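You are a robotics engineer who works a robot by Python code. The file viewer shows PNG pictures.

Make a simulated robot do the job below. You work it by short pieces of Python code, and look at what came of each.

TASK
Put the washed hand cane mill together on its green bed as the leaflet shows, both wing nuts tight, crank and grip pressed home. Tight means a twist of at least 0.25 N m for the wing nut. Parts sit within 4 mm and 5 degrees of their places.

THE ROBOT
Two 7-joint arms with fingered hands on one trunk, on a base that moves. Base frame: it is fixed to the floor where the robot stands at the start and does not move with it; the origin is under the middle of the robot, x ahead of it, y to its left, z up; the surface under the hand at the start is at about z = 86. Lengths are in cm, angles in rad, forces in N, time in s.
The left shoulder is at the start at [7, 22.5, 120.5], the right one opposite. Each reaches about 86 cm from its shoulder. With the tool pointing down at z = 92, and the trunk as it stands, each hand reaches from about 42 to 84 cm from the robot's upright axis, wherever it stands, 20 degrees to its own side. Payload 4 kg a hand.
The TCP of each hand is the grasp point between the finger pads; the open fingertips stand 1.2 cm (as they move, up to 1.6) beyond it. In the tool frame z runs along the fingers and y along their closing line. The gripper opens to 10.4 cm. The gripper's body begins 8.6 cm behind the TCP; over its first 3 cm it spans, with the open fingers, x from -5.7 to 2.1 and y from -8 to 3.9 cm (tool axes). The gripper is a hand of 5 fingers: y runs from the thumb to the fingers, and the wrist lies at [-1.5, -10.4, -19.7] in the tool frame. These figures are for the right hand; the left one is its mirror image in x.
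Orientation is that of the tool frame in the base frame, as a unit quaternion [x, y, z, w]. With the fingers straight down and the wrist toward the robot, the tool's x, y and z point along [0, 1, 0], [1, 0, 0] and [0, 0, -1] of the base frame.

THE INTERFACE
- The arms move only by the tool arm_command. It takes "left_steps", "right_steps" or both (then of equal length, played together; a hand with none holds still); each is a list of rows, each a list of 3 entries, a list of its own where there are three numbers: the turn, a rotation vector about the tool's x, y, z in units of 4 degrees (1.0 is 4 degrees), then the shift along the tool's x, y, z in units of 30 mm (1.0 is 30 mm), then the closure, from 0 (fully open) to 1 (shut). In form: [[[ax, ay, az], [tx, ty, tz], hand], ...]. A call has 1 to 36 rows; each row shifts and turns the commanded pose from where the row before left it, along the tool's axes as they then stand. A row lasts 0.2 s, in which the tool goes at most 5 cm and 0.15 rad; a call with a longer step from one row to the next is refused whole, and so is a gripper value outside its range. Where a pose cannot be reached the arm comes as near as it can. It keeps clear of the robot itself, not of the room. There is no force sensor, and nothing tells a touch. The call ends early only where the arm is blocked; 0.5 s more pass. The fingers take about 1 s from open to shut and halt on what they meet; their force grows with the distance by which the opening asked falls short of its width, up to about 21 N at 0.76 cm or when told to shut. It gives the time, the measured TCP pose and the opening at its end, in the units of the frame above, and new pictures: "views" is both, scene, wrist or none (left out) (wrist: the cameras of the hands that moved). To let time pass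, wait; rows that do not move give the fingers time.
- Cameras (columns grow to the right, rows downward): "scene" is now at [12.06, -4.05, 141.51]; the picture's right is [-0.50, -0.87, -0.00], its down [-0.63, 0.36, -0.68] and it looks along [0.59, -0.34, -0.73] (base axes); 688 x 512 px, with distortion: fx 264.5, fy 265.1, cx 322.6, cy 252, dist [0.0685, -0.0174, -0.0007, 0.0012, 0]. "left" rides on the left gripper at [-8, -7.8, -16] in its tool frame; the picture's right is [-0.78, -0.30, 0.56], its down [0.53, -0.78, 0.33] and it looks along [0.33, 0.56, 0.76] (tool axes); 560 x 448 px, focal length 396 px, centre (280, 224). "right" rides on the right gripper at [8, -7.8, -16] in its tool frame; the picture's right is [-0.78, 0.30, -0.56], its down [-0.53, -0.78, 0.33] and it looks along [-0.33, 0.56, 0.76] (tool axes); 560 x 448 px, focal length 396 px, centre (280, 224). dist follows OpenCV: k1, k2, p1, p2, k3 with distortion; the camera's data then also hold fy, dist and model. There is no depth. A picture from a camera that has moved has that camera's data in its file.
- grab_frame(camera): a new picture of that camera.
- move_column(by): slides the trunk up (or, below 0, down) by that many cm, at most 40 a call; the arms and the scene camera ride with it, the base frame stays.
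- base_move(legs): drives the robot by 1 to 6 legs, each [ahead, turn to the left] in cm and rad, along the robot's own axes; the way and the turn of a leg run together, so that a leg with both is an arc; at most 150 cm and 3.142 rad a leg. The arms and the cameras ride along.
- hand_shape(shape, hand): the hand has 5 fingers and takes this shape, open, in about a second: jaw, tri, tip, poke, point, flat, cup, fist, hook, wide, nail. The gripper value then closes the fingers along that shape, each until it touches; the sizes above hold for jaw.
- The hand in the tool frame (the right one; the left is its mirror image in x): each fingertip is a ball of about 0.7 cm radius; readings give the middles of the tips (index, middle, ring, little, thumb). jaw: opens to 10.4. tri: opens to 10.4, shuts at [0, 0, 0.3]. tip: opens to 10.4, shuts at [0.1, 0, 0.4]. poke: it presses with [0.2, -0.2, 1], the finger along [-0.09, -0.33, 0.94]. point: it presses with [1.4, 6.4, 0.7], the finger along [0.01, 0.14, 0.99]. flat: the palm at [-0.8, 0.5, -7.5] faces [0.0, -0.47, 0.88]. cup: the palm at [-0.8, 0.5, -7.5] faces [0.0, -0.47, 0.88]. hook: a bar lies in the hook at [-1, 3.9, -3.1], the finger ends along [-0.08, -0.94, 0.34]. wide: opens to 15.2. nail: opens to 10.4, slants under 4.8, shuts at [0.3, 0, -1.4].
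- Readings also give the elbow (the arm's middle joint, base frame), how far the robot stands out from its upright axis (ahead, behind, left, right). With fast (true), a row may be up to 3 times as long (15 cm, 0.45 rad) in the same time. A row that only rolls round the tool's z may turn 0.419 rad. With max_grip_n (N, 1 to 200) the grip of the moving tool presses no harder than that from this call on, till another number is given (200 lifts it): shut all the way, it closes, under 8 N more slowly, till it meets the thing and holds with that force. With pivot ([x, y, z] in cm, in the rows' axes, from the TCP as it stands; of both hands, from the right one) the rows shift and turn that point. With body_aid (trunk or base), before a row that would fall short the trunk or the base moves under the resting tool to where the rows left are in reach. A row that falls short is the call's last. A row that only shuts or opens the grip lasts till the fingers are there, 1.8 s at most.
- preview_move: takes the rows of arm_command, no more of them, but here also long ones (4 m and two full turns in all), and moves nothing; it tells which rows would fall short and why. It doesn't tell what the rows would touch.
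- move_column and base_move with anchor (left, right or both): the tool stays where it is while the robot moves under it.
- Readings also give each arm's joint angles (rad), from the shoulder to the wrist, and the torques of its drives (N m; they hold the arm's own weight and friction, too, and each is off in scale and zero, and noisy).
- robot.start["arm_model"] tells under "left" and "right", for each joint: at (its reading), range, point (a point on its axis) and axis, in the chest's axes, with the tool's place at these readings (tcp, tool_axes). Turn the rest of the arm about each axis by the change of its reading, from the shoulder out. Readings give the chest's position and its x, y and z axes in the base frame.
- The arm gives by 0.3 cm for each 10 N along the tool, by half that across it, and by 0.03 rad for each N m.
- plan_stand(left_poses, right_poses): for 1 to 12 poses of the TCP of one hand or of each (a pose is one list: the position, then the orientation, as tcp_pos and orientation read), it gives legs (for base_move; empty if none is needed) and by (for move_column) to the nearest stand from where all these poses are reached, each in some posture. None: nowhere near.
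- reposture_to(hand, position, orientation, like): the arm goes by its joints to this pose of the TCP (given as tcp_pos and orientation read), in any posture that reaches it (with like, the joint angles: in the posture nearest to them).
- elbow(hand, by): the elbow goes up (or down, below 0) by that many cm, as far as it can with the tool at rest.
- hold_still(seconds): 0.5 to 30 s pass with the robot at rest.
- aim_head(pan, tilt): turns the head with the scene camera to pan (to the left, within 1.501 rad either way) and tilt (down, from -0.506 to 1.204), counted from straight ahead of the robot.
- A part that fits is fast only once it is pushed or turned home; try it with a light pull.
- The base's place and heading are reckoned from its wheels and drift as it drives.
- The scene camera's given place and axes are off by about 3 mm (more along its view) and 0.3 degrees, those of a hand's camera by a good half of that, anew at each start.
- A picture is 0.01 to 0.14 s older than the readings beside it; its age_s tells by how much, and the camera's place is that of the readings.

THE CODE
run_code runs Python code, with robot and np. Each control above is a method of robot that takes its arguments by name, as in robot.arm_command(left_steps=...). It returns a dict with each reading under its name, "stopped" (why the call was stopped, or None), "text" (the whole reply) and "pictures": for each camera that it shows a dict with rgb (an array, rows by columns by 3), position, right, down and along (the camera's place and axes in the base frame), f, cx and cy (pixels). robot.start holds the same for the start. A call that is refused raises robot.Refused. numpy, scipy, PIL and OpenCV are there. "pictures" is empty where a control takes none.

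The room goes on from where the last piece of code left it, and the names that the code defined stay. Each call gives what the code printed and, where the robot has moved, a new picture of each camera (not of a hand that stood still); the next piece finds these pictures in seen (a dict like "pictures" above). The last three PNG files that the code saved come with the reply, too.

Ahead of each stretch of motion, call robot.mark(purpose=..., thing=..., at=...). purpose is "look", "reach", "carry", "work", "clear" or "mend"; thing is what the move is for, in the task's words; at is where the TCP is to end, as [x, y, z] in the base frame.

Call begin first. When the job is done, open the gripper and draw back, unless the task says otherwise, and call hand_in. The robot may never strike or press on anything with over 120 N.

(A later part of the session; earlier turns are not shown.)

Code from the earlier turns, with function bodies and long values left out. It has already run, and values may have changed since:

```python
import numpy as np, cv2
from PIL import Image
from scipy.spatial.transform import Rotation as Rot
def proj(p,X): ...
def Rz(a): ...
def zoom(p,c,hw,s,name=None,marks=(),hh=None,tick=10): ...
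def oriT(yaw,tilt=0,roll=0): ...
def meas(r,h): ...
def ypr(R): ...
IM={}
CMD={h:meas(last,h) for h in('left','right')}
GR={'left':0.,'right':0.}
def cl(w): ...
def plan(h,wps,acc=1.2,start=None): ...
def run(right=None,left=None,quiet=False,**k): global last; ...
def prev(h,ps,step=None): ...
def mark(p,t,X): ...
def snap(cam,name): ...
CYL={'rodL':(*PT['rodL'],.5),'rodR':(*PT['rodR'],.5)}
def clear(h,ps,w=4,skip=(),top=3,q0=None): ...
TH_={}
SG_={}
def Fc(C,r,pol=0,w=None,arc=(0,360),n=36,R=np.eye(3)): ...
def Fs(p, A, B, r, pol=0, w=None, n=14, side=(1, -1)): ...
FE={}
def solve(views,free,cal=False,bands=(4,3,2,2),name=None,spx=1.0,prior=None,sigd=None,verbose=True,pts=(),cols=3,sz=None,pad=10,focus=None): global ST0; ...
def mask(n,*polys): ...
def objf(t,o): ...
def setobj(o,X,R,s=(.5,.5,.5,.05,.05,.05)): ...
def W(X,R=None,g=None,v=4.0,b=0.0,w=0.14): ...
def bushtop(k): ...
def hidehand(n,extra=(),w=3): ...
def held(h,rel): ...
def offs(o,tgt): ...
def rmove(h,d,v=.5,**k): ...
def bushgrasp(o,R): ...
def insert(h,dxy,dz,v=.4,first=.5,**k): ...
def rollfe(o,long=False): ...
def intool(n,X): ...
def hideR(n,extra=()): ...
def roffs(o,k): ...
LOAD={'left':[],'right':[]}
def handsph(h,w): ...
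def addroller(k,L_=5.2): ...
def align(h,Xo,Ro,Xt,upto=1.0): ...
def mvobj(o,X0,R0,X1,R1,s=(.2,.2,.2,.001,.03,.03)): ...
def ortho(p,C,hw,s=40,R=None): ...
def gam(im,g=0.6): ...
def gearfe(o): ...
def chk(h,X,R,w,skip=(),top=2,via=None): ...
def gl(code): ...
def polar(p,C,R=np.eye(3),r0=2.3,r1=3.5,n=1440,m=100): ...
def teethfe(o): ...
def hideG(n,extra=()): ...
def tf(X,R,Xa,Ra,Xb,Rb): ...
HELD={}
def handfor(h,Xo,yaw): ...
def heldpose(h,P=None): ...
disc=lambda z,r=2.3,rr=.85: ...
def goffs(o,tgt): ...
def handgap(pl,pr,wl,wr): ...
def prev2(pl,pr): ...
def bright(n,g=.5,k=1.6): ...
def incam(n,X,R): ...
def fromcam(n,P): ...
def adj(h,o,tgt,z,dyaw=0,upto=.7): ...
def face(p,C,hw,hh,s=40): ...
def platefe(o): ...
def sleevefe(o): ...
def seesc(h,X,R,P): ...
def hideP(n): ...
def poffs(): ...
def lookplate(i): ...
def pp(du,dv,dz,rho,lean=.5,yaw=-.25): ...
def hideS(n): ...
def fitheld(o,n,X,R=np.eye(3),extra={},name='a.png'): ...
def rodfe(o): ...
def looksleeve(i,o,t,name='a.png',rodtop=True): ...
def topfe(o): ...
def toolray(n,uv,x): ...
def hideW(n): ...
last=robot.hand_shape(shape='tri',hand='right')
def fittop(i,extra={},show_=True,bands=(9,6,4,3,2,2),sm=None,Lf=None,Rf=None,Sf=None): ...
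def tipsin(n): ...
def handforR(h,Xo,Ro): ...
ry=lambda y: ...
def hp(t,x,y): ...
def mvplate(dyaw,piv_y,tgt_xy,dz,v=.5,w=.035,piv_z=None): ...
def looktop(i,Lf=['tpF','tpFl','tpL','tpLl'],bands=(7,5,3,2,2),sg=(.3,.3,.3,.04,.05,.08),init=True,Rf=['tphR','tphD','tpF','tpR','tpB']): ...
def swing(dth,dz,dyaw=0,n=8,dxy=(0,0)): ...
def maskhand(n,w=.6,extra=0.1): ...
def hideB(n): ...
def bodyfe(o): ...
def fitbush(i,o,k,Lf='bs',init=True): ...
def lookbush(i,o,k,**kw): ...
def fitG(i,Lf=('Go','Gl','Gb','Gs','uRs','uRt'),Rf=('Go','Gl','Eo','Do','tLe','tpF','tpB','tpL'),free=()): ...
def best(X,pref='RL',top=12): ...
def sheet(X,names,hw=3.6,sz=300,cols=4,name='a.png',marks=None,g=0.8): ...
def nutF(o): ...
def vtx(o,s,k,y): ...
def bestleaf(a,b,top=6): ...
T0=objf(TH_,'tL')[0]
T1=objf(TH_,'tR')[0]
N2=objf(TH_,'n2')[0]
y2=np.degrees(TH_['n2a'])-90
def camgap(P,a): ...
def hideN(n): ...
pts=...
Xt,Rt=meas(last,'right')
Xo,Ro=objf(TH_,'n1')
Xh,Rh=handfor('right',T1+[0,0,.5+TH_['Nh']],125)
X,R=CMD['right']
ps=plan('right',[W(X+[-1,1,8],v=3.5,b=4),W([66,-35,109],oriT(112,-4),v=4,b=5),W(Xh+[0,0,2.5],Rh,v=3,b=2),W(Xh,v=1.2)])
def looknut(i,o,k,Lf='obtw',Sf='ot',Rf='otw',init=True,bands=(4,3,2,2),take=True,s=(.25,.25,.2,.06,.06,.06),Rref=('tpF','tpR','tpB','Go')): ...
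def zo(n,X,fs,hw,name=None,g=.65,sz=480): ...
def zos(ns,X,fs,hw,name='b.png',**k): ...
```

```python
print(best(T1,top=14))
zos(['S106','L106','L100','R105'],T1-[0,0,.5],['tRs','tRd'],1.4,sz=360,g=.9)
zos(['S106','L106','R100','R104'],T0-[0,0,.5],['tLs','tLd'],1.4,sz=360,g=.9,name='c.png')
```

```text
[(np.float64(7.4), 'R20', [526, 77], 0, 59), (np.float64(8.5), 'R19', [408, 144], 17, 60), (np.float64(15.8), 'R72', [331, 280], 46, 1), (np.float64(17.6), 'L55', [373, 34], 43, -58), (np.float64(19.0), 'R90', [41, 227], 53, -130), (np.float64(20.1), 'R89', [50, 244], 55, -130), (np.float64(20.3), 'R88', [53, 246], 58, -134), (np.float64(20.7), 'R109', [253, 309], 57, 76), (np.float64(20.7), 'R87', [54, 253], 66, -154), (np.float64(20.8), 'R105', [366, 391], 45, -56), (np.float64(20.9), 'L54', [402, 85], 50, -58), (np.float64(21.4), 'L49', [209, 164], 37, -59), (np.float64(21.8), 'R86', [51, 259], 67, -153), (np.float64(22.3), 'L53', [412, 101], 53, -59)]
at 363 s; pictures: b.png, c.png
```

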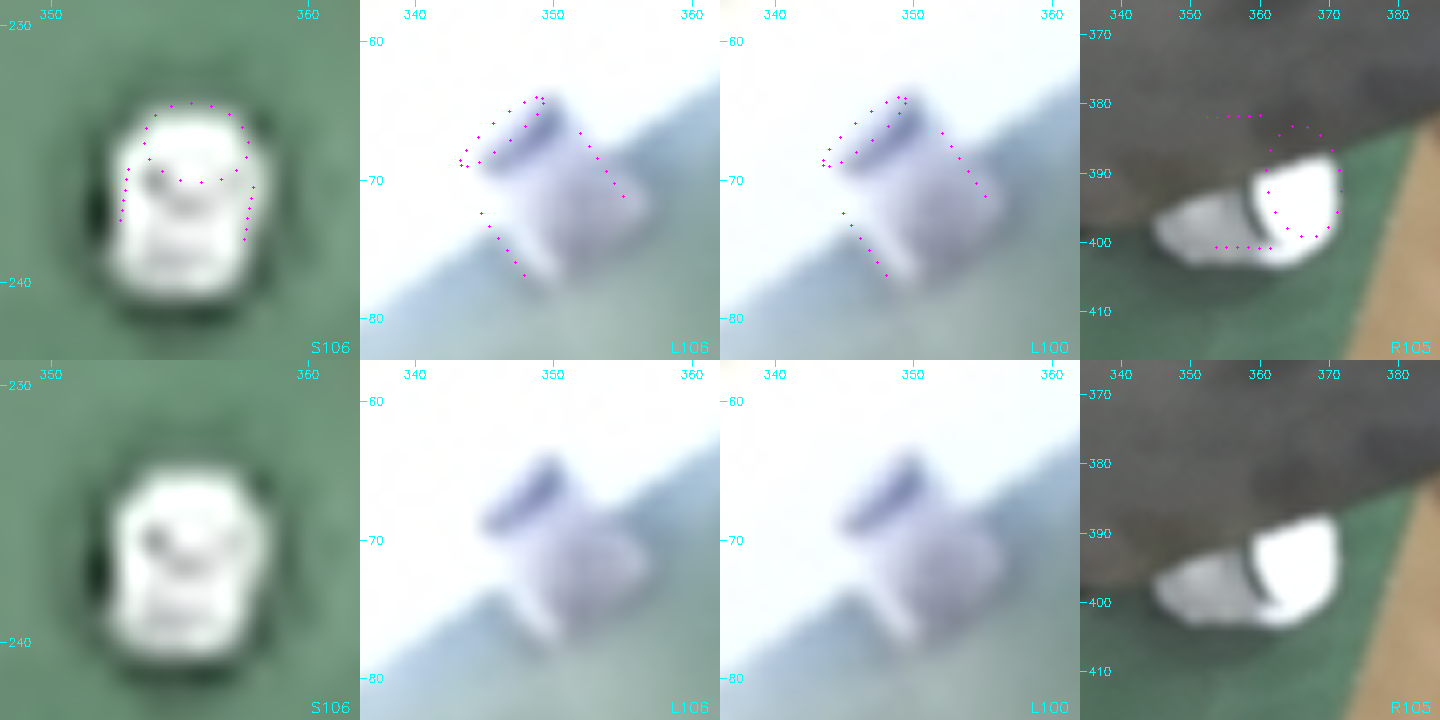

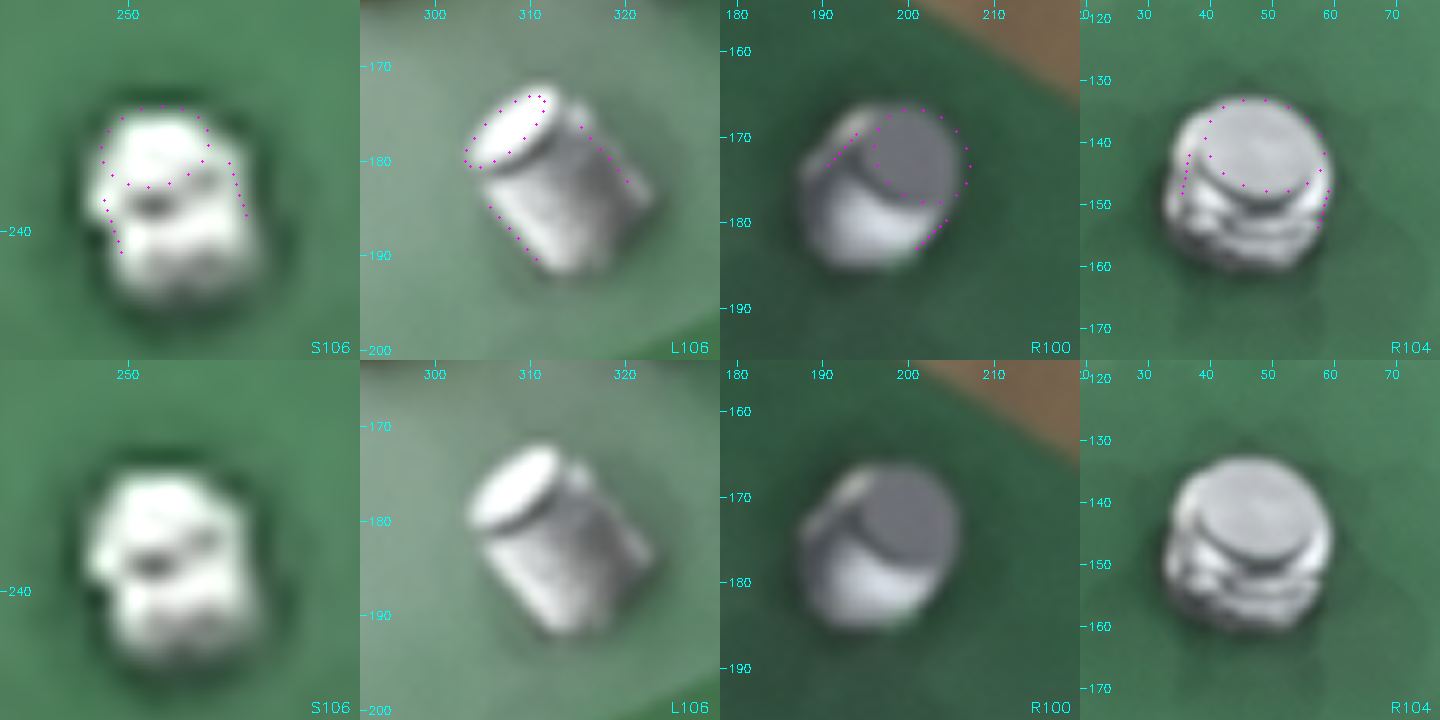

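```python
TH_['tRx']=59.47; TH_['tLx']=59.31; TH_['tLy']=-8.16; T0=objf(TH_,'tL')[0]; T1=objf(TH_,'tR')[0]
Xo,Ro=objf(TH_,'n1'); B=Xo-Ro[:,2]*TH_['Nh']; Xm,Rm=meas(last,'right'); X,R=CMD['right']
dR=Rot.from_rotvec(np.cross(Ro[:,2],[0,0,1.])*.8).as_matrix()
def goto_b(B,Bt,dR): # move so that the point B goes to Bt, turning by dR about it
    X,R=CMD['right']; Xm=meas(last,'right')[0]; return X+(Bt+dR@(Xm-B))-Xm,dR@R
Xa,Ra=goto_b(B,T1+[0,0,.35],dR)
print(last['right_joint torques'])
run(right=plan('right',[W(Xa,Ra,v=.5),W(Xa-[0,0,.68],v=.25)])); print(last['right_joint torques'],last['right_fingertips'])
looknut(110,'n1','R',Rref=('tpF','tpR','sFR','sBR')); zos(['R110','S110','L110'],T1+[0,0,.8],['n1o','n1b','n1t','n1w','tRs','tRd'],2.8)
```

```text
[14.18, -0.73, 8.09, -1.32, 0.71, 0.28, 0.09]
right X [ 59.49 -28.13 104.56] ypr [125.1   -1.43  -0.55] err [-0.17  0.13  0.13] [0.15 0.29 0.09] w 0.98 q [ 1.83  0.87 -1.79  1.84  2.29 -1.23 -1.19]
t 364.3 chest [ 14.46 -21.66 120.79] stopped None
[13.71, -0.58, 7.87, -1.5, 0.47, 0.45, -0.05] [[0.92, 1.1, 0.38], [-0.89, 1.27, 0.35], [-2.48, -0.53, -6.55], [-3.72, -0.57, -6.98], [0.09, -1.48, 0.38]]
n1x=59.510(0.026) n1y=-28.115(0.026) n1z=104.417(0.024) n1a=0.694(0.010) n1b=0.070(0.010) n1c=0.027(0.015)
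   R110 d [-0.13  0.06 -0.04] [-0.04 -0.13  0.15] mad 0.42 n1o:7/24 n1t:6/26 n1w:18/36 tpF:25/30 tpR:17/20 sFR:9/20 sBR:15/20
   S110 d [ 0.01  0.04 -0.02] [-0.   -0.01 -0.02] mad 0.20 n1o:3/24 n1t:6/26 Eo:40/40 Go:35/40 tpF:30/30 tpB:20/30 tpL:18/20 tpR:10/20 sFL:20/20 sFR:20/20
   L110 d [-0.02 -0.03  0.02] [-0.03  0.05 -0.1 ] mad 0.34 n1o:6/24 n1b:10/12 n1t:15/26 n1w:14/36 Eo:40/40 Do:27/40 tpF:29/30 tpFl:25/30 tpL:15/20 sFL:10/20 sBL:20/20
bottom-rodtop [-0.05 -0.01 -0.25] axis [4.06 1.4 ] wing 39.77651043603718 held [-0.02  0.    0.14]
at 364 s; pictures: scene, right, a.png, b.png
```

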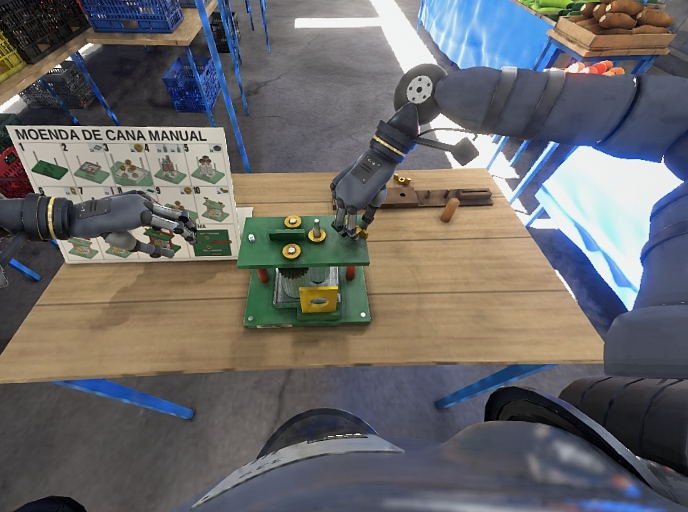

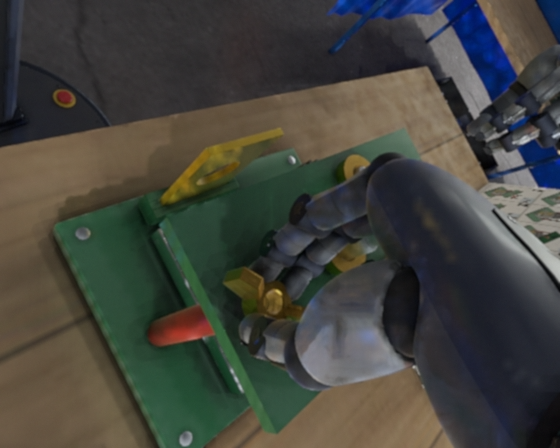

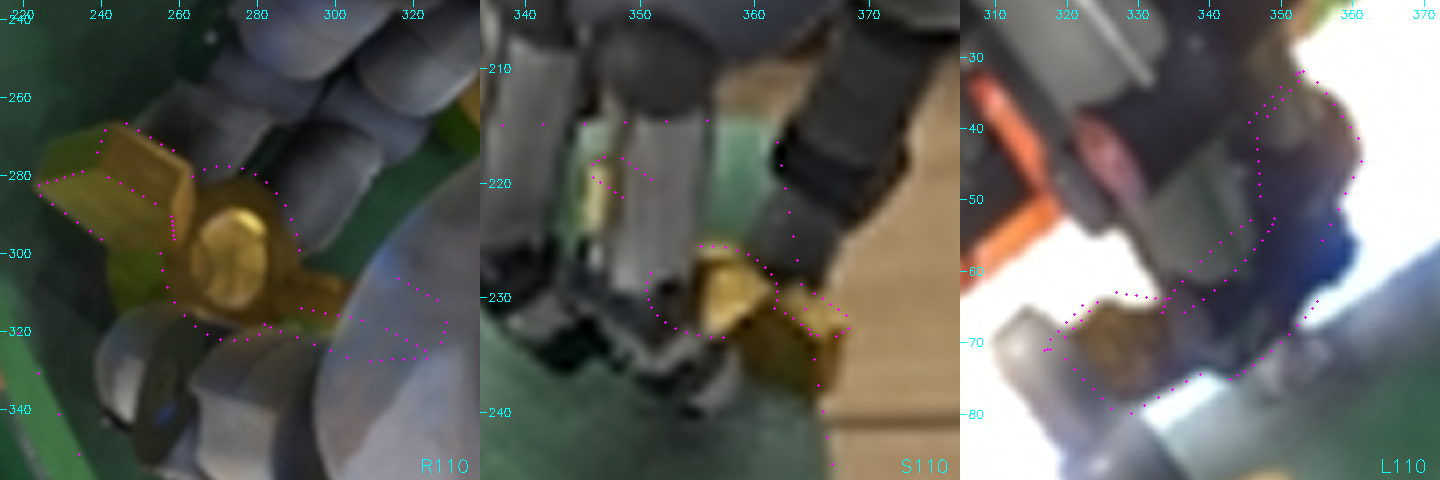

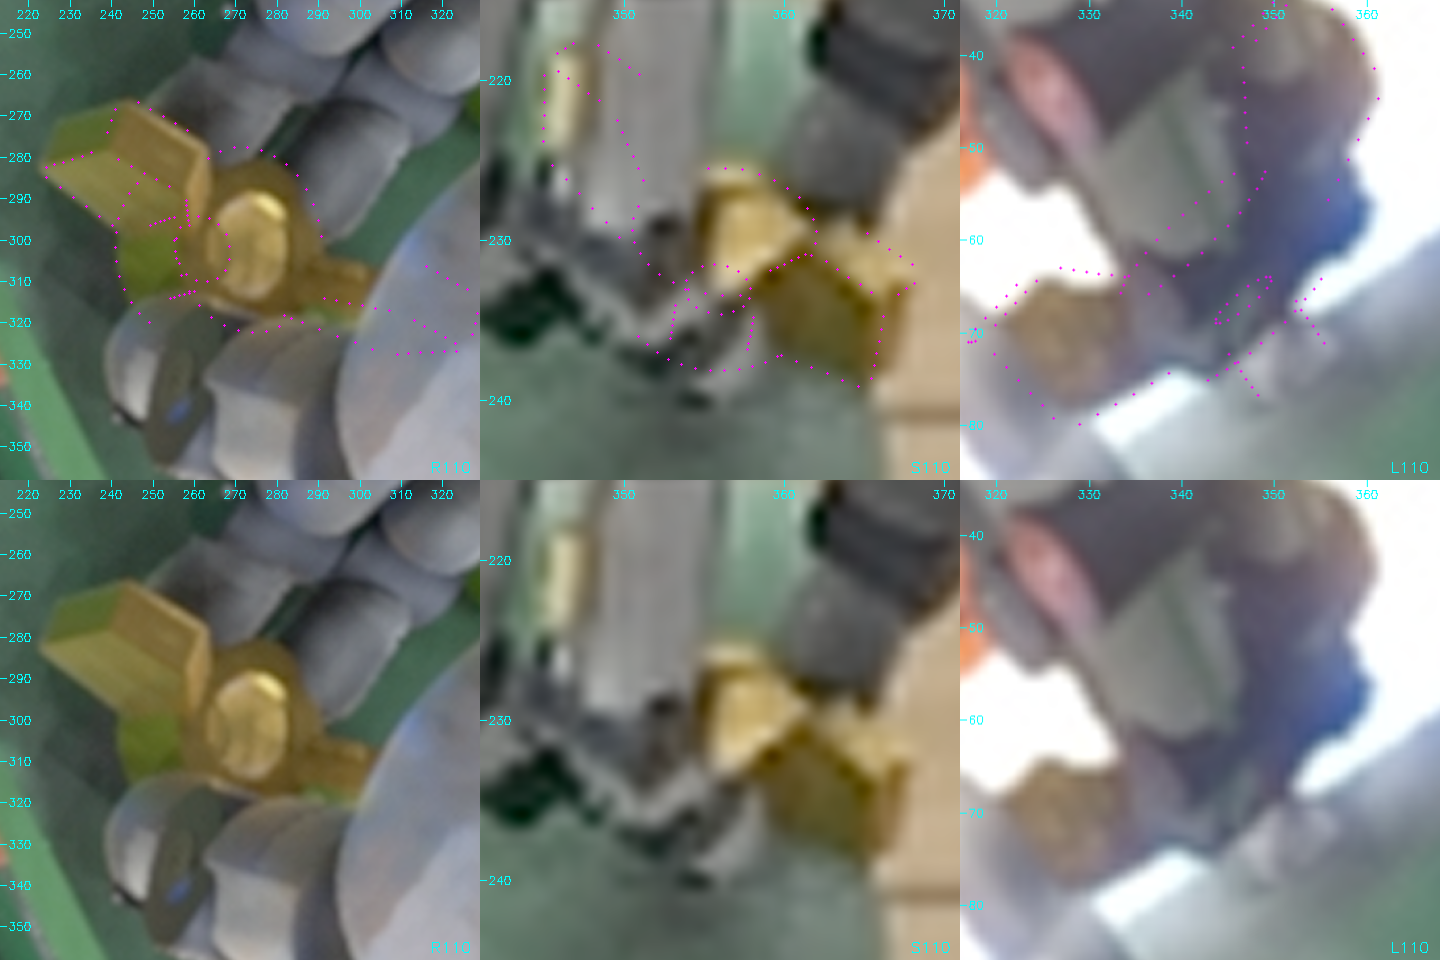

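```python
def stroke(y0,y1,C0,C1,z0,z1,off,R_start=None,dy=8.2,g=1.0):
    n=int(np.ceil(abs(y1-y0)/dy))+1; s=np.r_[.45,np.ones(n-2),.45].cumsum(); s/=s[-1]; out=[]
    t0=ypr(CMD['right'][1])
    for a in s:
        k=max(0,1-a*abs(y1-y0)/30); R=oriT(y0+(y1-y0)*a,t0[1]*k,t0[2]*k); b=min(1,a*abs(y1-y0)/60); C=np.r_[np.array(C0)*(1-b)+np.array(C1)*b,0]
        X=C-R@np.r_[off,0]; X[2]=z0+(z1-z0)*a; out.append((X,R,g))
    return out
X,R=CMD['right']; off=np.array([-.02,.05]); C0=(X+R@np.r_[off,0])[:2]; print(C0,ypr(R))
mark('work','wing nut (right rod)',X-[0,0,.15])
ps=stroke(125,10,C0,T1[:2]+[.12,-.05],X[2]-.04,X[2]-.15,off)
run(right=ps); print(last['right_joint torques'],last['right_fingertips'])
looknut(111,'n1','R',Sf='',Rref=('tpF','tpB','Eo','Do','Go')); zos(['R111','S111','L111'],T1+[0,0,.8],['n1o','n1b','n1t','n1w','tRs','tRd'],2.8)
```

```text
[ 59.64 -28.2 ] [125.01  -1.72  -0.71]
right X [ 59.52 -27.89 104.4 ] ypr [10.3 -0.   0. ] err [-0.01  0.29  0.12] [0.  0.  0.3] w 0.88 q [ 2.17  0.79 -2.06  2.4   1.15 -1.25  1.68]
t 368.0 chest [ 14.51 -21.59 120.45] stopped None
[11.37, -0.56, 5.36, -2.67, -0.8, -0.79, -0.02] [[0.95, 1.13, 0.4], [-0.7, 1.19, 0.41], [-2.48, -0.53, -6.55], [-3.72, -0.57, -6.98], [0.19, -1.47, 0.41]]
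n1x=59.395(0.024) n1y=-27.908(0.033) n1z=104.188(0.033) n1a=-1.240(0.006) n1b=0.081(0.011) n1c=0.041(0.013)
   R111 d [-0.09  0.03 -0.03] [-0.01  0.04  0.05] mad 0.42 n1o:6/24 n1t:10/26 n1w:14/36 tpF:13/30 tpB:1/30 Eo:14/40 Do:39/40 Go:25/40
   S111 d [ 0.    0.04 -0.01] [0.01 0.   0.  ] mad 0.17 Eo:40/40 Go:38/40 tpF:30/30 tpB:20/30 tpL:18/20 tpR:10/20 sFL:20/20 sFR:20/20
   L111 d [ 0.06  0.04 -0.02] [-0.03  0.04 -0.08] mad 0.31 n1o:8/24 n1b:11/12 n1t:16/26 n1w:35/36 Eo:37/40 Do:28/40 tpF:26/30 tpFl:26/30 tpL:15/20 sFL:11/20 sBL:20/20
bottom-rodtop [-0.06  0.34 -0.48] axis [-0.73 -5.15] wing -71.02748113230244 held [ 0.01 -0.13  0.21]
at 368 s; pictures: scene, right, a.png, b.png
```

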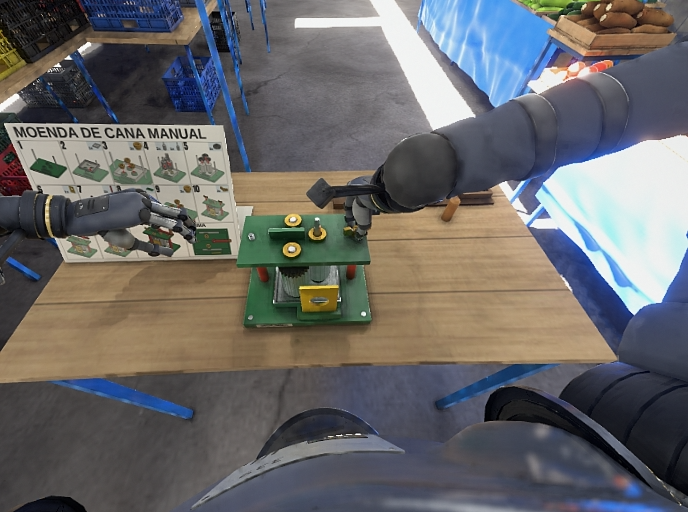

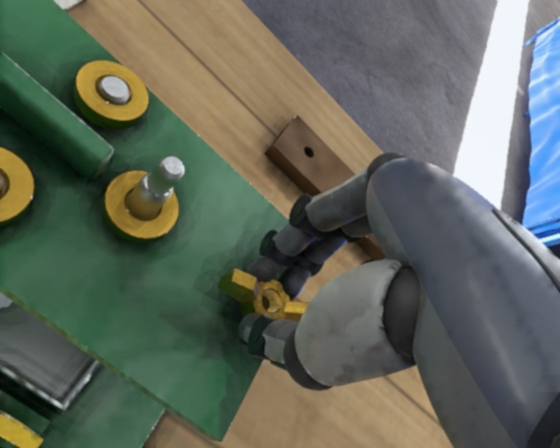

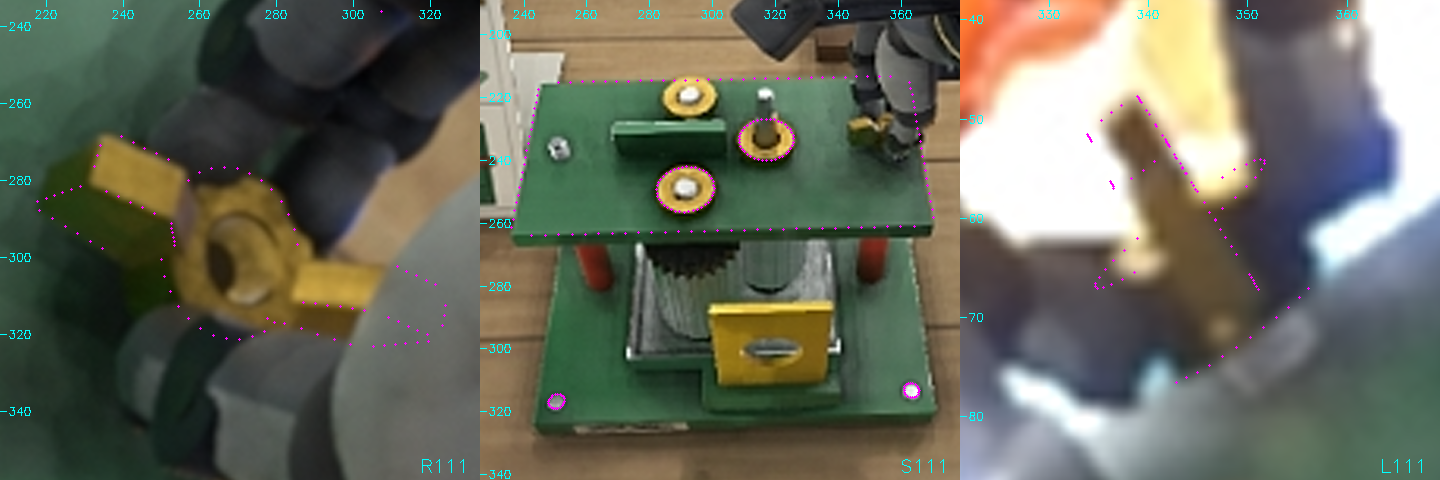

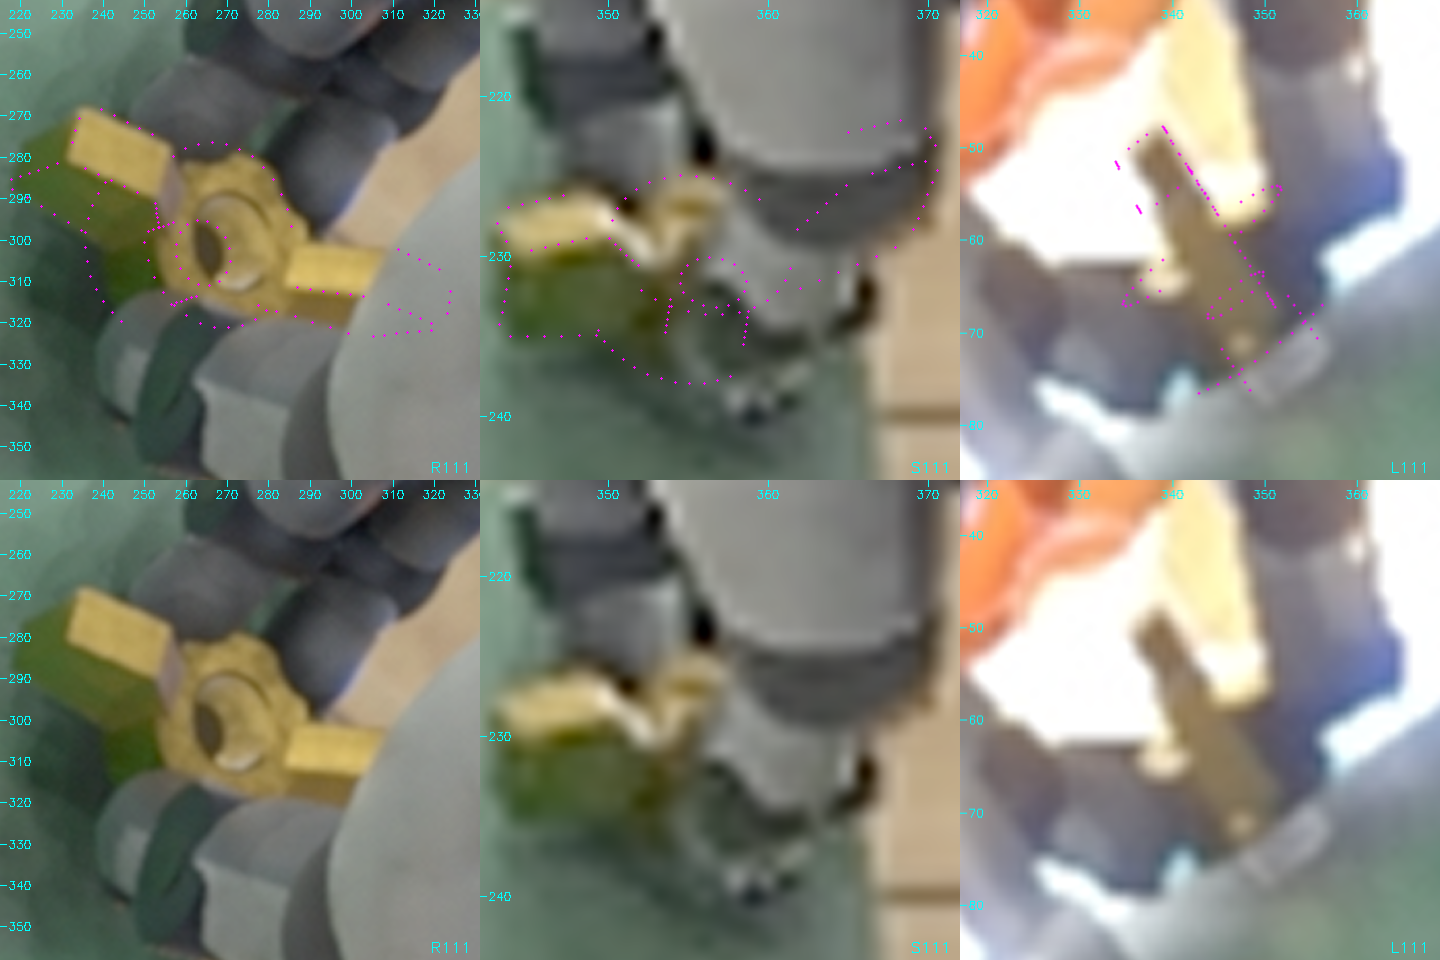

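```python
setobj('n1',np.array([59.47,-28.05,104.2]),Rz(np.radians(-73)),s=(.25,.25,.2,.1,.08,.08))
mask('R111',[(246,268),(262,232),(300,183),(385,150),(560,255),(560,448),(435,448),(410,378),(320,402),(250,370),(238,335),(243,315),(256,311),(273,319),(295,322),(303,303),(312,287),(292,297),(284,290),(279,279),(262,281),(256,274)])
pts=[('R111',vtx('n1',-1,2,1),(235,267.5),.7),('R111',vtx('n1',-1,2,-1),(231.3,280),.7),('R111',vtx('n1',-1,1,-1),(252.5,289.5),.7),('R111',vtx('n1',-1,1,1),(257,277),.7),('R111',lambda t:objf(t,'n1')[0],(270,301),.7)]
V={'R111':['n1o','n1t','n1w','tpF','tpR','Go','Do','Eo','uRe'],'L111':['n1b','n1t','n1o','Eo','Do','tpF','tpFl','tpL','sFL','sBL','tLd'],'S111':['n1t','n1w','Eo','Go','Do','tpF','tpL','sFL','sFR']}
solve(V,['n1'+a for a in 'xyzabc'],bands=(3,2,2,1.5),pts=pts,name='a.png',cols=2)
Xo,Ro=objf(TH_,'n1'); print(Xo-Ro[:,2]*TH_['Nh']-T1,np.degrees(Ro[:2,2]))
zos(['R111','S111','L111'],T1+[0,0,.8],['n1o','n1b','n1t','n1w','tRs','tRd'],3.2)
```

```text
n1x=59.414(0.027) n1y=-28.061(0.028) n1z=104.180(0.034) n1a=-1.257(0.009) n1b=0.013(0.012) n1c=-0.004(0.014)
   R111 d [-0.08  0.03 -0.  ] [0.01 0.09 0.05] mad 0.31 n1o:7/24 n1t:13/26 n1w:11/36 tpF:13/30 tpR:0/20 Go:26/40 Do:40/40 Eo:14/40 uRe:10/16
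   L111 d [ 0.05  0.05 -0.02] [-0.03  0.02 -0.08] mad 0.33 n1b:12/12 n1t:6/26 n1o:10/24 Eo:38/40 Do:27/40 tpF:27/30 tpFl:26/30 tpL:15/20 sFL:10/20 sBL:20/20 tLd:16/16
   S111 d [-0.    0.04  0.01] [ 0.02  0.01 -0.  ] mad 0.13 n1t:17/26 n1w:22/36 Eo:40/40 Go:39/40 Do:40/40 tpF:30/30 tpL:18/20 sFL:20/20 sFR:20/20
[-0.07  0.09 -0.5 ] [ 0.41 -0.62]
at 368 s; pictures: a.png, b.png
```

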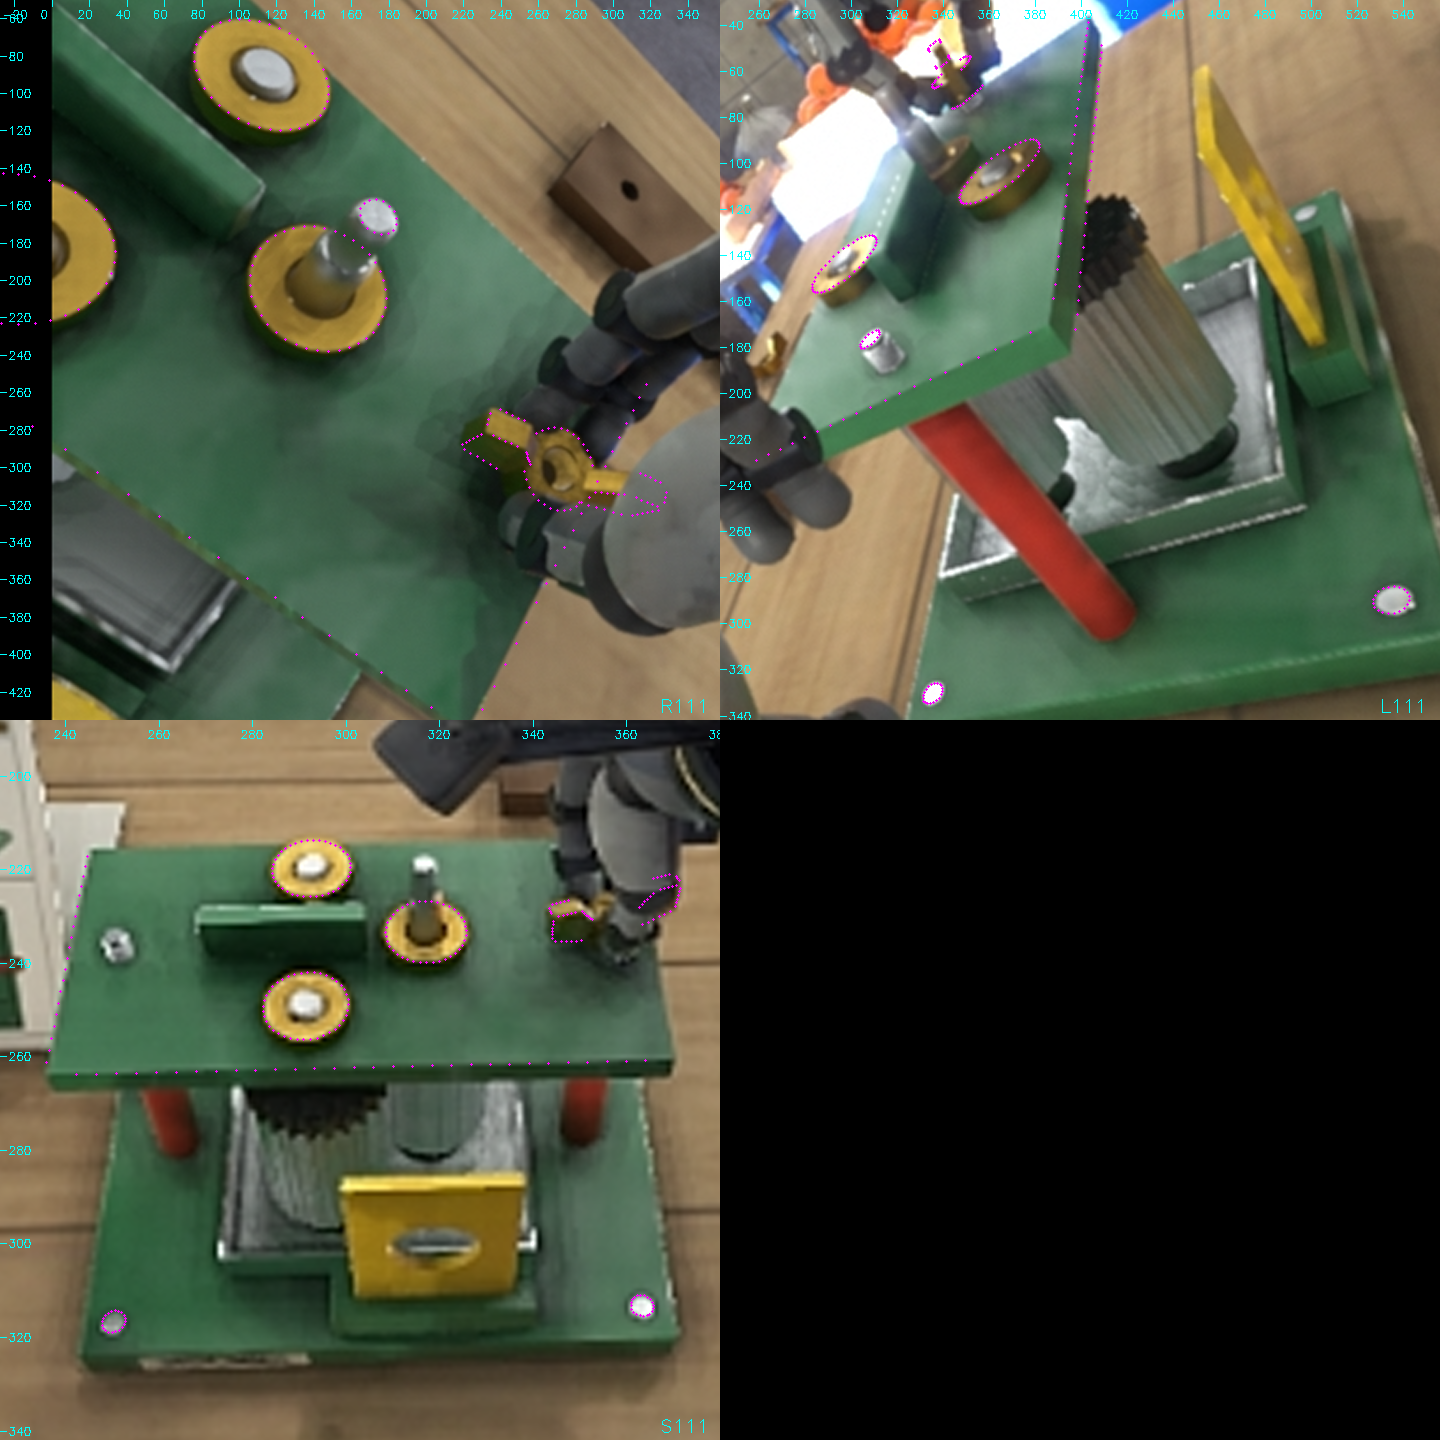

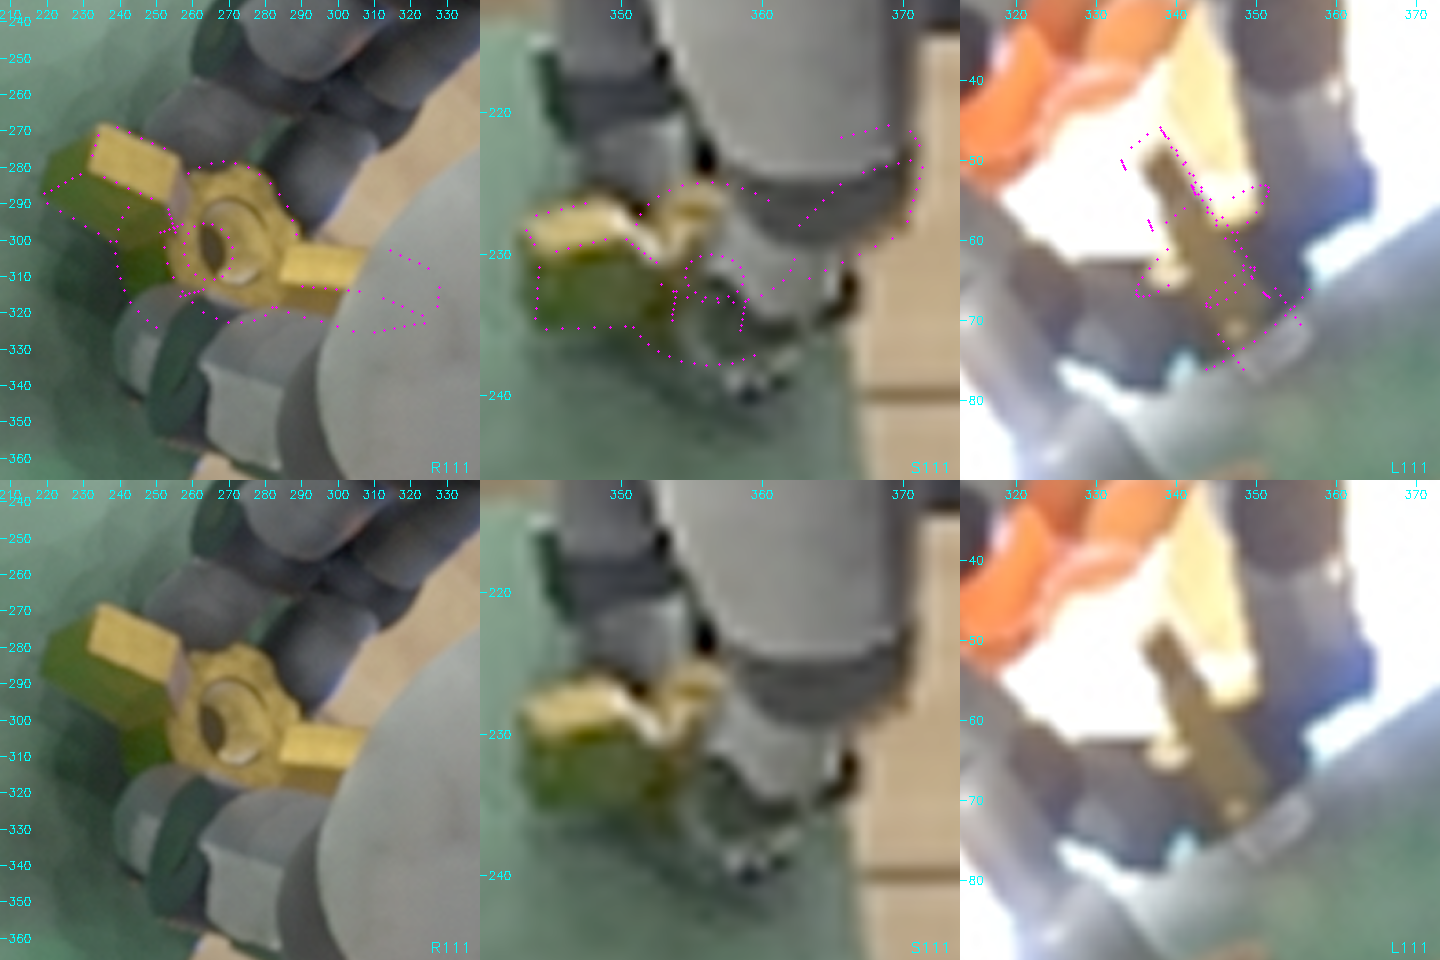

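```python
X,R=CMD['right']; C0=(X+R@np.r_[off,0])[:2]
ps=stroke(10,-55,C0,C0+[0,.05],X[2],X[2]-.02,off); ps+=[(ps[-1][0]+[0,0,.15],ps[-1][1],1.0),(ps[-1][0]+[0,0,.3],ps[-1][1],1.0)]
print(clear('right',ps,1.2,skip=['rodR']+[k for k in CYL if k.startswith('top')],top=2))
run(right=ps); print(last['right_joint torques'],last['right_fingertips'])
def fitnut(i,o,k,ang,z,Rf='otw',Lf='bto',Sf='tw',Rref=('tpF','Go','Do'),pts=(),bands=(3,2,2,1.5),take=True,rmask=hideN,sw=1.4,s=(.1,.1,.2,.15,.02,.02),free='xyzabc',hw=3.2):
    L_,S_,R_='L%d'%i,'S%d'%i,'R%d'%i; T=objf(TH_,'t'+k)[0]
    if take: snap('scene',S_); snap('right',R_); snap('left',L_); rmask(R_); hidehand(L_)
    setobj(o,np.r_[T[:2],z],Rz(np.radians(ang)),s=s)
    V={R_:[o+a for a in Rf]+list(Rref),L_:[o+a for a in Lf]+['Eo','Do','tpF','tpFl','tpL','sFL','sBL'],S_:[o+a for a in Sf]+['Eo','Go','Do','tpF','tpL','sFL','sFR']}
    solve(V,[o+a for a in free],bands=bands,pts=pts)
    Xo,Ro=objf(TH_,o); print('top z %.3f'%Xo[2],'off',Xo[:2]-T[:2],'axis',np.degrees(Ro[:2,2]),'wing',np.degrees(TH_[o+'a']))
    zos([R_,S_,L_],Xo,[o+'o',o+'b',o+'t',o+'w'],hw)
fitnut(112,'n1','R',-137,104.15,Rref=('tpF','Go','Do','Eo','tpB'))
```

```text
([('shaftR', (4.0, 2, [2, 0, 0])), ('rib0', (6.9, 1, [2, 0, 0]))], 'IK ok', [2.11, 0.41, -2.0, 2.1, 1.63, -1.75, 2.68], 'elbow', [54.0, -49.0, 136.0])
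right X [ 59.5  -28.09 104.48] ypr [-54.89  -0.23   0.02] err [-0.08 -0.   -0.08] [0.2  0.11 0.11] w 0.91 q [ 2.1   0.41 -2.    2.1   1.63 -1.75  2.68]
t 370.5 chest [ 14.57 -21.63 120.35] stopped None
[15.29, 1.13, 6.49, -2.05, -0.02, -1.62, -0.01] [[0.95, 1.13, 0.4], [-0.83, 1.32, 0.35], [-2.48, -0.53, -6.55], [-3.72, -0.57, -6.98], [0.0, -1.53, 0.46]]
n1x=59.470(0.022) n1y=-28.089(0.033) n1z=104.173(0.030) n1a=-2.340(0.013) n1b=0.008(0.010) n1c=-0.024(0.015)
   R112 d [-0.03  0.02  0.01] [ 0.01 -0.01 -0.  ] mad 0.33 n1o:6/24 n1t:5/26 n1w:4/36 tpF:4/30 Go:39/40 Do:0/40 Eo:0/40 tpB:0/30
   L112 d [-0.07 -0.06  0.06] [-0.05  0.09 -0.05] mad 0.32 n1b:12/12 n1t:17/26 n1o:6/24 Eo:40/40 Do:31/40 tpF:30/30 tpFl:27/30 tpL:15/20 sFL:6/20 sBL:20/20
   S112 d [-0.    0.04  0.02] [ 0.01  0.02 -0.01] mad 0.16 n1t:16/26 n1w:17/36 Eo:40/40 Go:36/40 Do:40/40 tpF:30/30 tpL:20/20 sFL:19/20 sFR:20/20
top z 104.173 off [-0.    0.05] axis [ 0.64 -1.29] wing -134.05447458236668
at 370 s; pictures: scene, right, b.png
```

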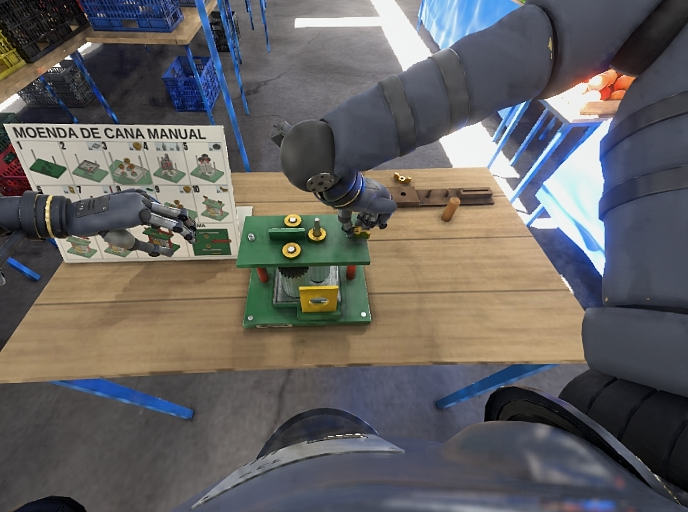

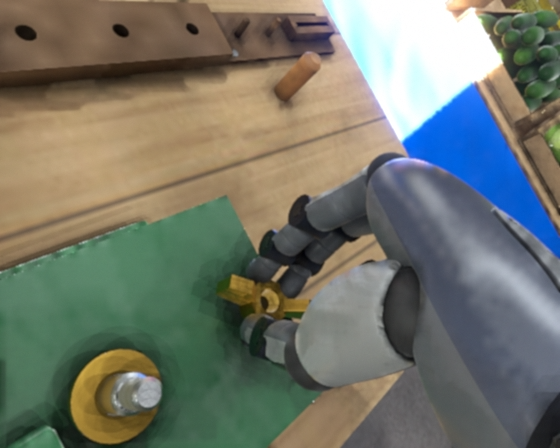

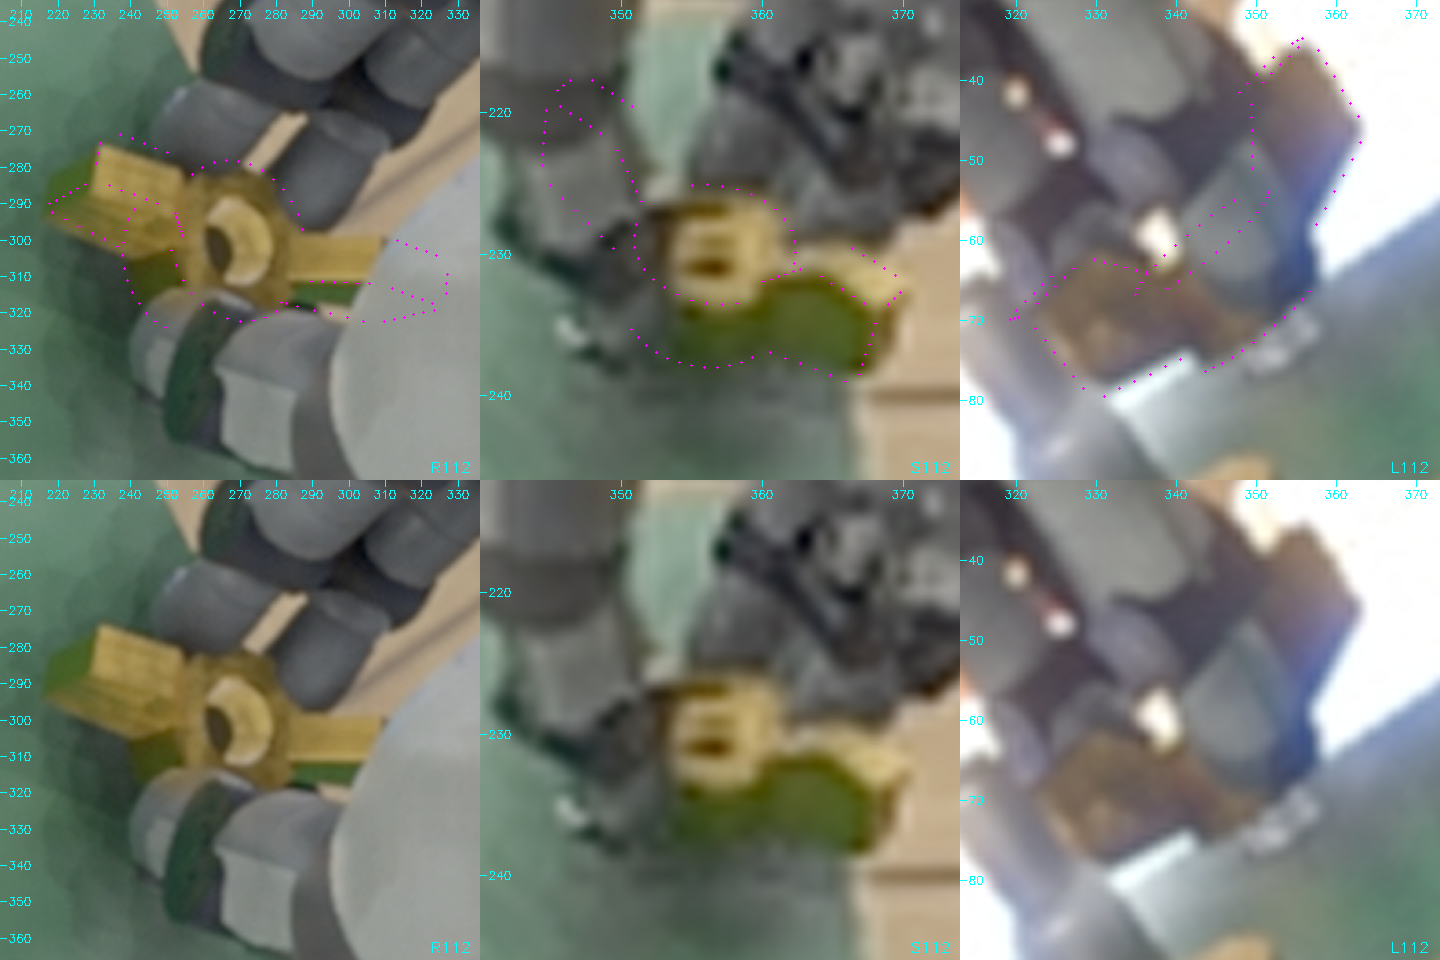

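```python
X,R=CMD['right']; LOAD['right']=[]; NUT={'R':dict(z=104.16,a=-130)}
CYL['nutR']=(59.46,-28.1,105.25,2.75)
g0=GR['right']; GR['right']=cl(3.9)
for y2_,tl in [(y2,-4),(y2,0),(y2+10,0)]:
    Rg=oriT(y2_,tl); Xg=np.array([N2[0],N2[1],87.3])+Rg@[0,.1,0]
    ps=plan('right',[W(X+[0,0,3.2],v=1.8,b=1.2),W([70,-34,108],oriT(-48,0),v=4.5,b=5),W(Xg+[-2,1,8],Rg,v=4.5,b=4),W(Xg+[0,0,2.5],v=2.5),W(Xg,v=1.2)])
    print(clear('right',ps,3.9,skip=[k for k in CYL if k.startswith('top')]+['nutR','rodR'],top=3)); prev('right',ps)
GR['right']=g0
```

```text
([('shaftR', (3.6, 0, [0, -3, -2])), ('rib0', (6.9, 0, [0, -3, -1])), ('rib1', (7.7, 0, [0, -3, -1]))], 'IK ok', [1.43, 0.32, -1.99, 0.3, 1.52, -0.9, 0.93], 'elbow', [58.0, -46.0, 115.0])
right 18 rows: ['every row is in reach']
([('shaftR', (3.6, 0, [0, -3, -2])), ('rib0', (6.9, 0, [0, -3, -1])), ('rib1', (7.7, 0, [0, -3, -1]))], 'IK ok', [1.48, 0.4, -2.07, 0.52, 1.38, -0.87, 1.15], 'elbow', [58.0, -49.0, 116.0])
right 18 rows: ['every row is in reach']
([('shaftR', (3.6, 0, [0, -3, -2])), ('rib0', (6.9, 0, [0, -3, -1])), ('rib1', (7.7, 0, [0, -3, -1]))], 'IK ok', [1.49, 0.47, -2.06, 0.61, 1.41, -0.77, 0.99], 'elbow', [57.0, -51.0, 117.0])
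right 18 rows: ['every row is in reach']
at 370 s; pictures: scene
```

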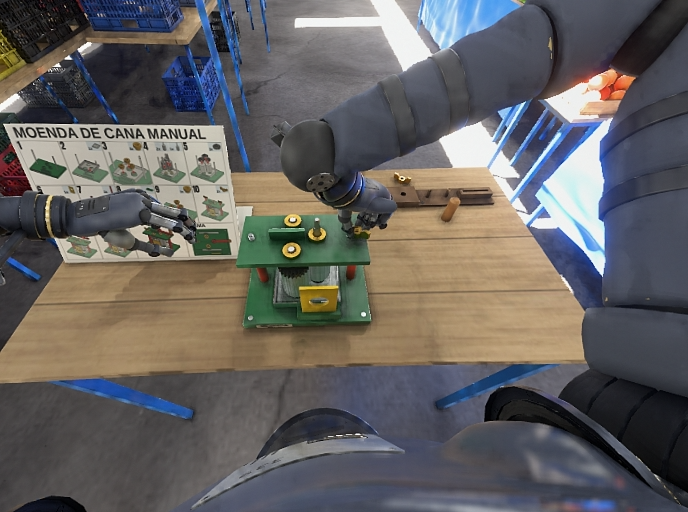

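```python
mark('clear','wing nut (right rod)',X+[0,0,3])
run(right=[(X,R,cl(3.0)),(X,R,cl(3.9))],quiet=True)
Rg=oriT(y2+5,-3); Xg=np.array([N2[0],N2[1],87.33])+Rg@[0,.1,0]
mark('reach','second wing nut',Xg)
ps=plan('right',[W(X+[0,0,3.2],v=1.8,b=1.2),W([70,-34,108],oriT(-48,0),v=4.5,b=5),W(Xg+[-2,1,8],Rg,v=4.5,b=4),W(Xg+[0,0,2.5],v=2.5),W(Xg,v=1.2)])
run(right=ps)
snap('right','R113'); snap('left','L113'); snap('scene','S113'); hideB('R113'); hidehand('L113')
SG_.update(n2x=.2,n2y=.2,n2z=.02,n2a=.03); TH_['n2z']=87.09
solve({'R113':['n2o','n2t','n2w']},['n2x','n2y','n2a'],bands=(6,4,3,2),name='a.png',pad=15)
print(intool('R113',objf(TH_,'n2')[0]), last['right_fingertips'])
setobj('n1',np.r_[T1[:2],104.15],Rz(np.radians(-130)),s=(.1,.1,.2,.15,.005,.005))
solve({'L113':['n1o','n1b','n1t','n1w','Eo','Do','tpF','tpFl','tpL','sFL','sBL'],'S113':['n1o','n1t','n1w','Eo','Go','Do','tpF','tpL','sFL','sFR']},['n1'+a for a in 'xyza'],bands=(3,2,2,1.5)); print(np.degrees(TH_['n1a']))
zos(['S113','L113'],objf(TH_,'n1')[0],['n1o','n1b','n1t','n1w'],3.4)
```

```text
right X [ 96.17 -47.84  87.23] ypr [-28.82  -3.15  -0.03] err [-0.05  0.06 -0.09] [ 0.04  0.15 -0.09] w 3.95 q [ 1.45  0.39 -1.99  0.43  1.48 -0.85  0.92]
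t 376.2 chest [ 14.51 -21.69 120.34] stopped None
n2x=96.057(0.074) n2y=-48.024(0.081) n2a=0.977(0.008)
   R113 d [-0.03 -0.    0.01] [-0.01  0.02 -0.  ] mad 0.19 n2o:18/24 n2t:8/26 n2w:12/36
[-0.25 -0.01  0.11] [[0.9, 2.58, 0.39], [-0.81, 2.53, 0.3], [-2.54, -0.66, -5.51], [-3.65, -0.74, -6.2], [0.06, -2.69, 0.31]]
n1x=59.427(0.032) n1y=-28.107(0.040) n1z=104.174(0.030) n1a=-2.282(0.015)
   L113 d [-0.09 -0.1   0.02] [-0.11  0.14 -0.13] mad 0.34 n1o:3/24 n1b:12/12 n1t:14/26 n1w:32/36 Eo:40/40 Do:30/40 tpF:30/30 tpFl:26/30 tpL:15/20 sFL:9/20 sBL:20/20
   S113 d [0.   0.03 0.  ] [0.01 0.   0.01] mad 0.12 n1o:24/24 n1t:25/26 n1w:29/36 Eo:40/40 Go:37/40 Do:40/40 tpF:30/30 tpL:19/20 sFL:20/20 sFR:20/20
-130.75874073658076
at 376 s; pictures: scene, right, a.png, b.png
```

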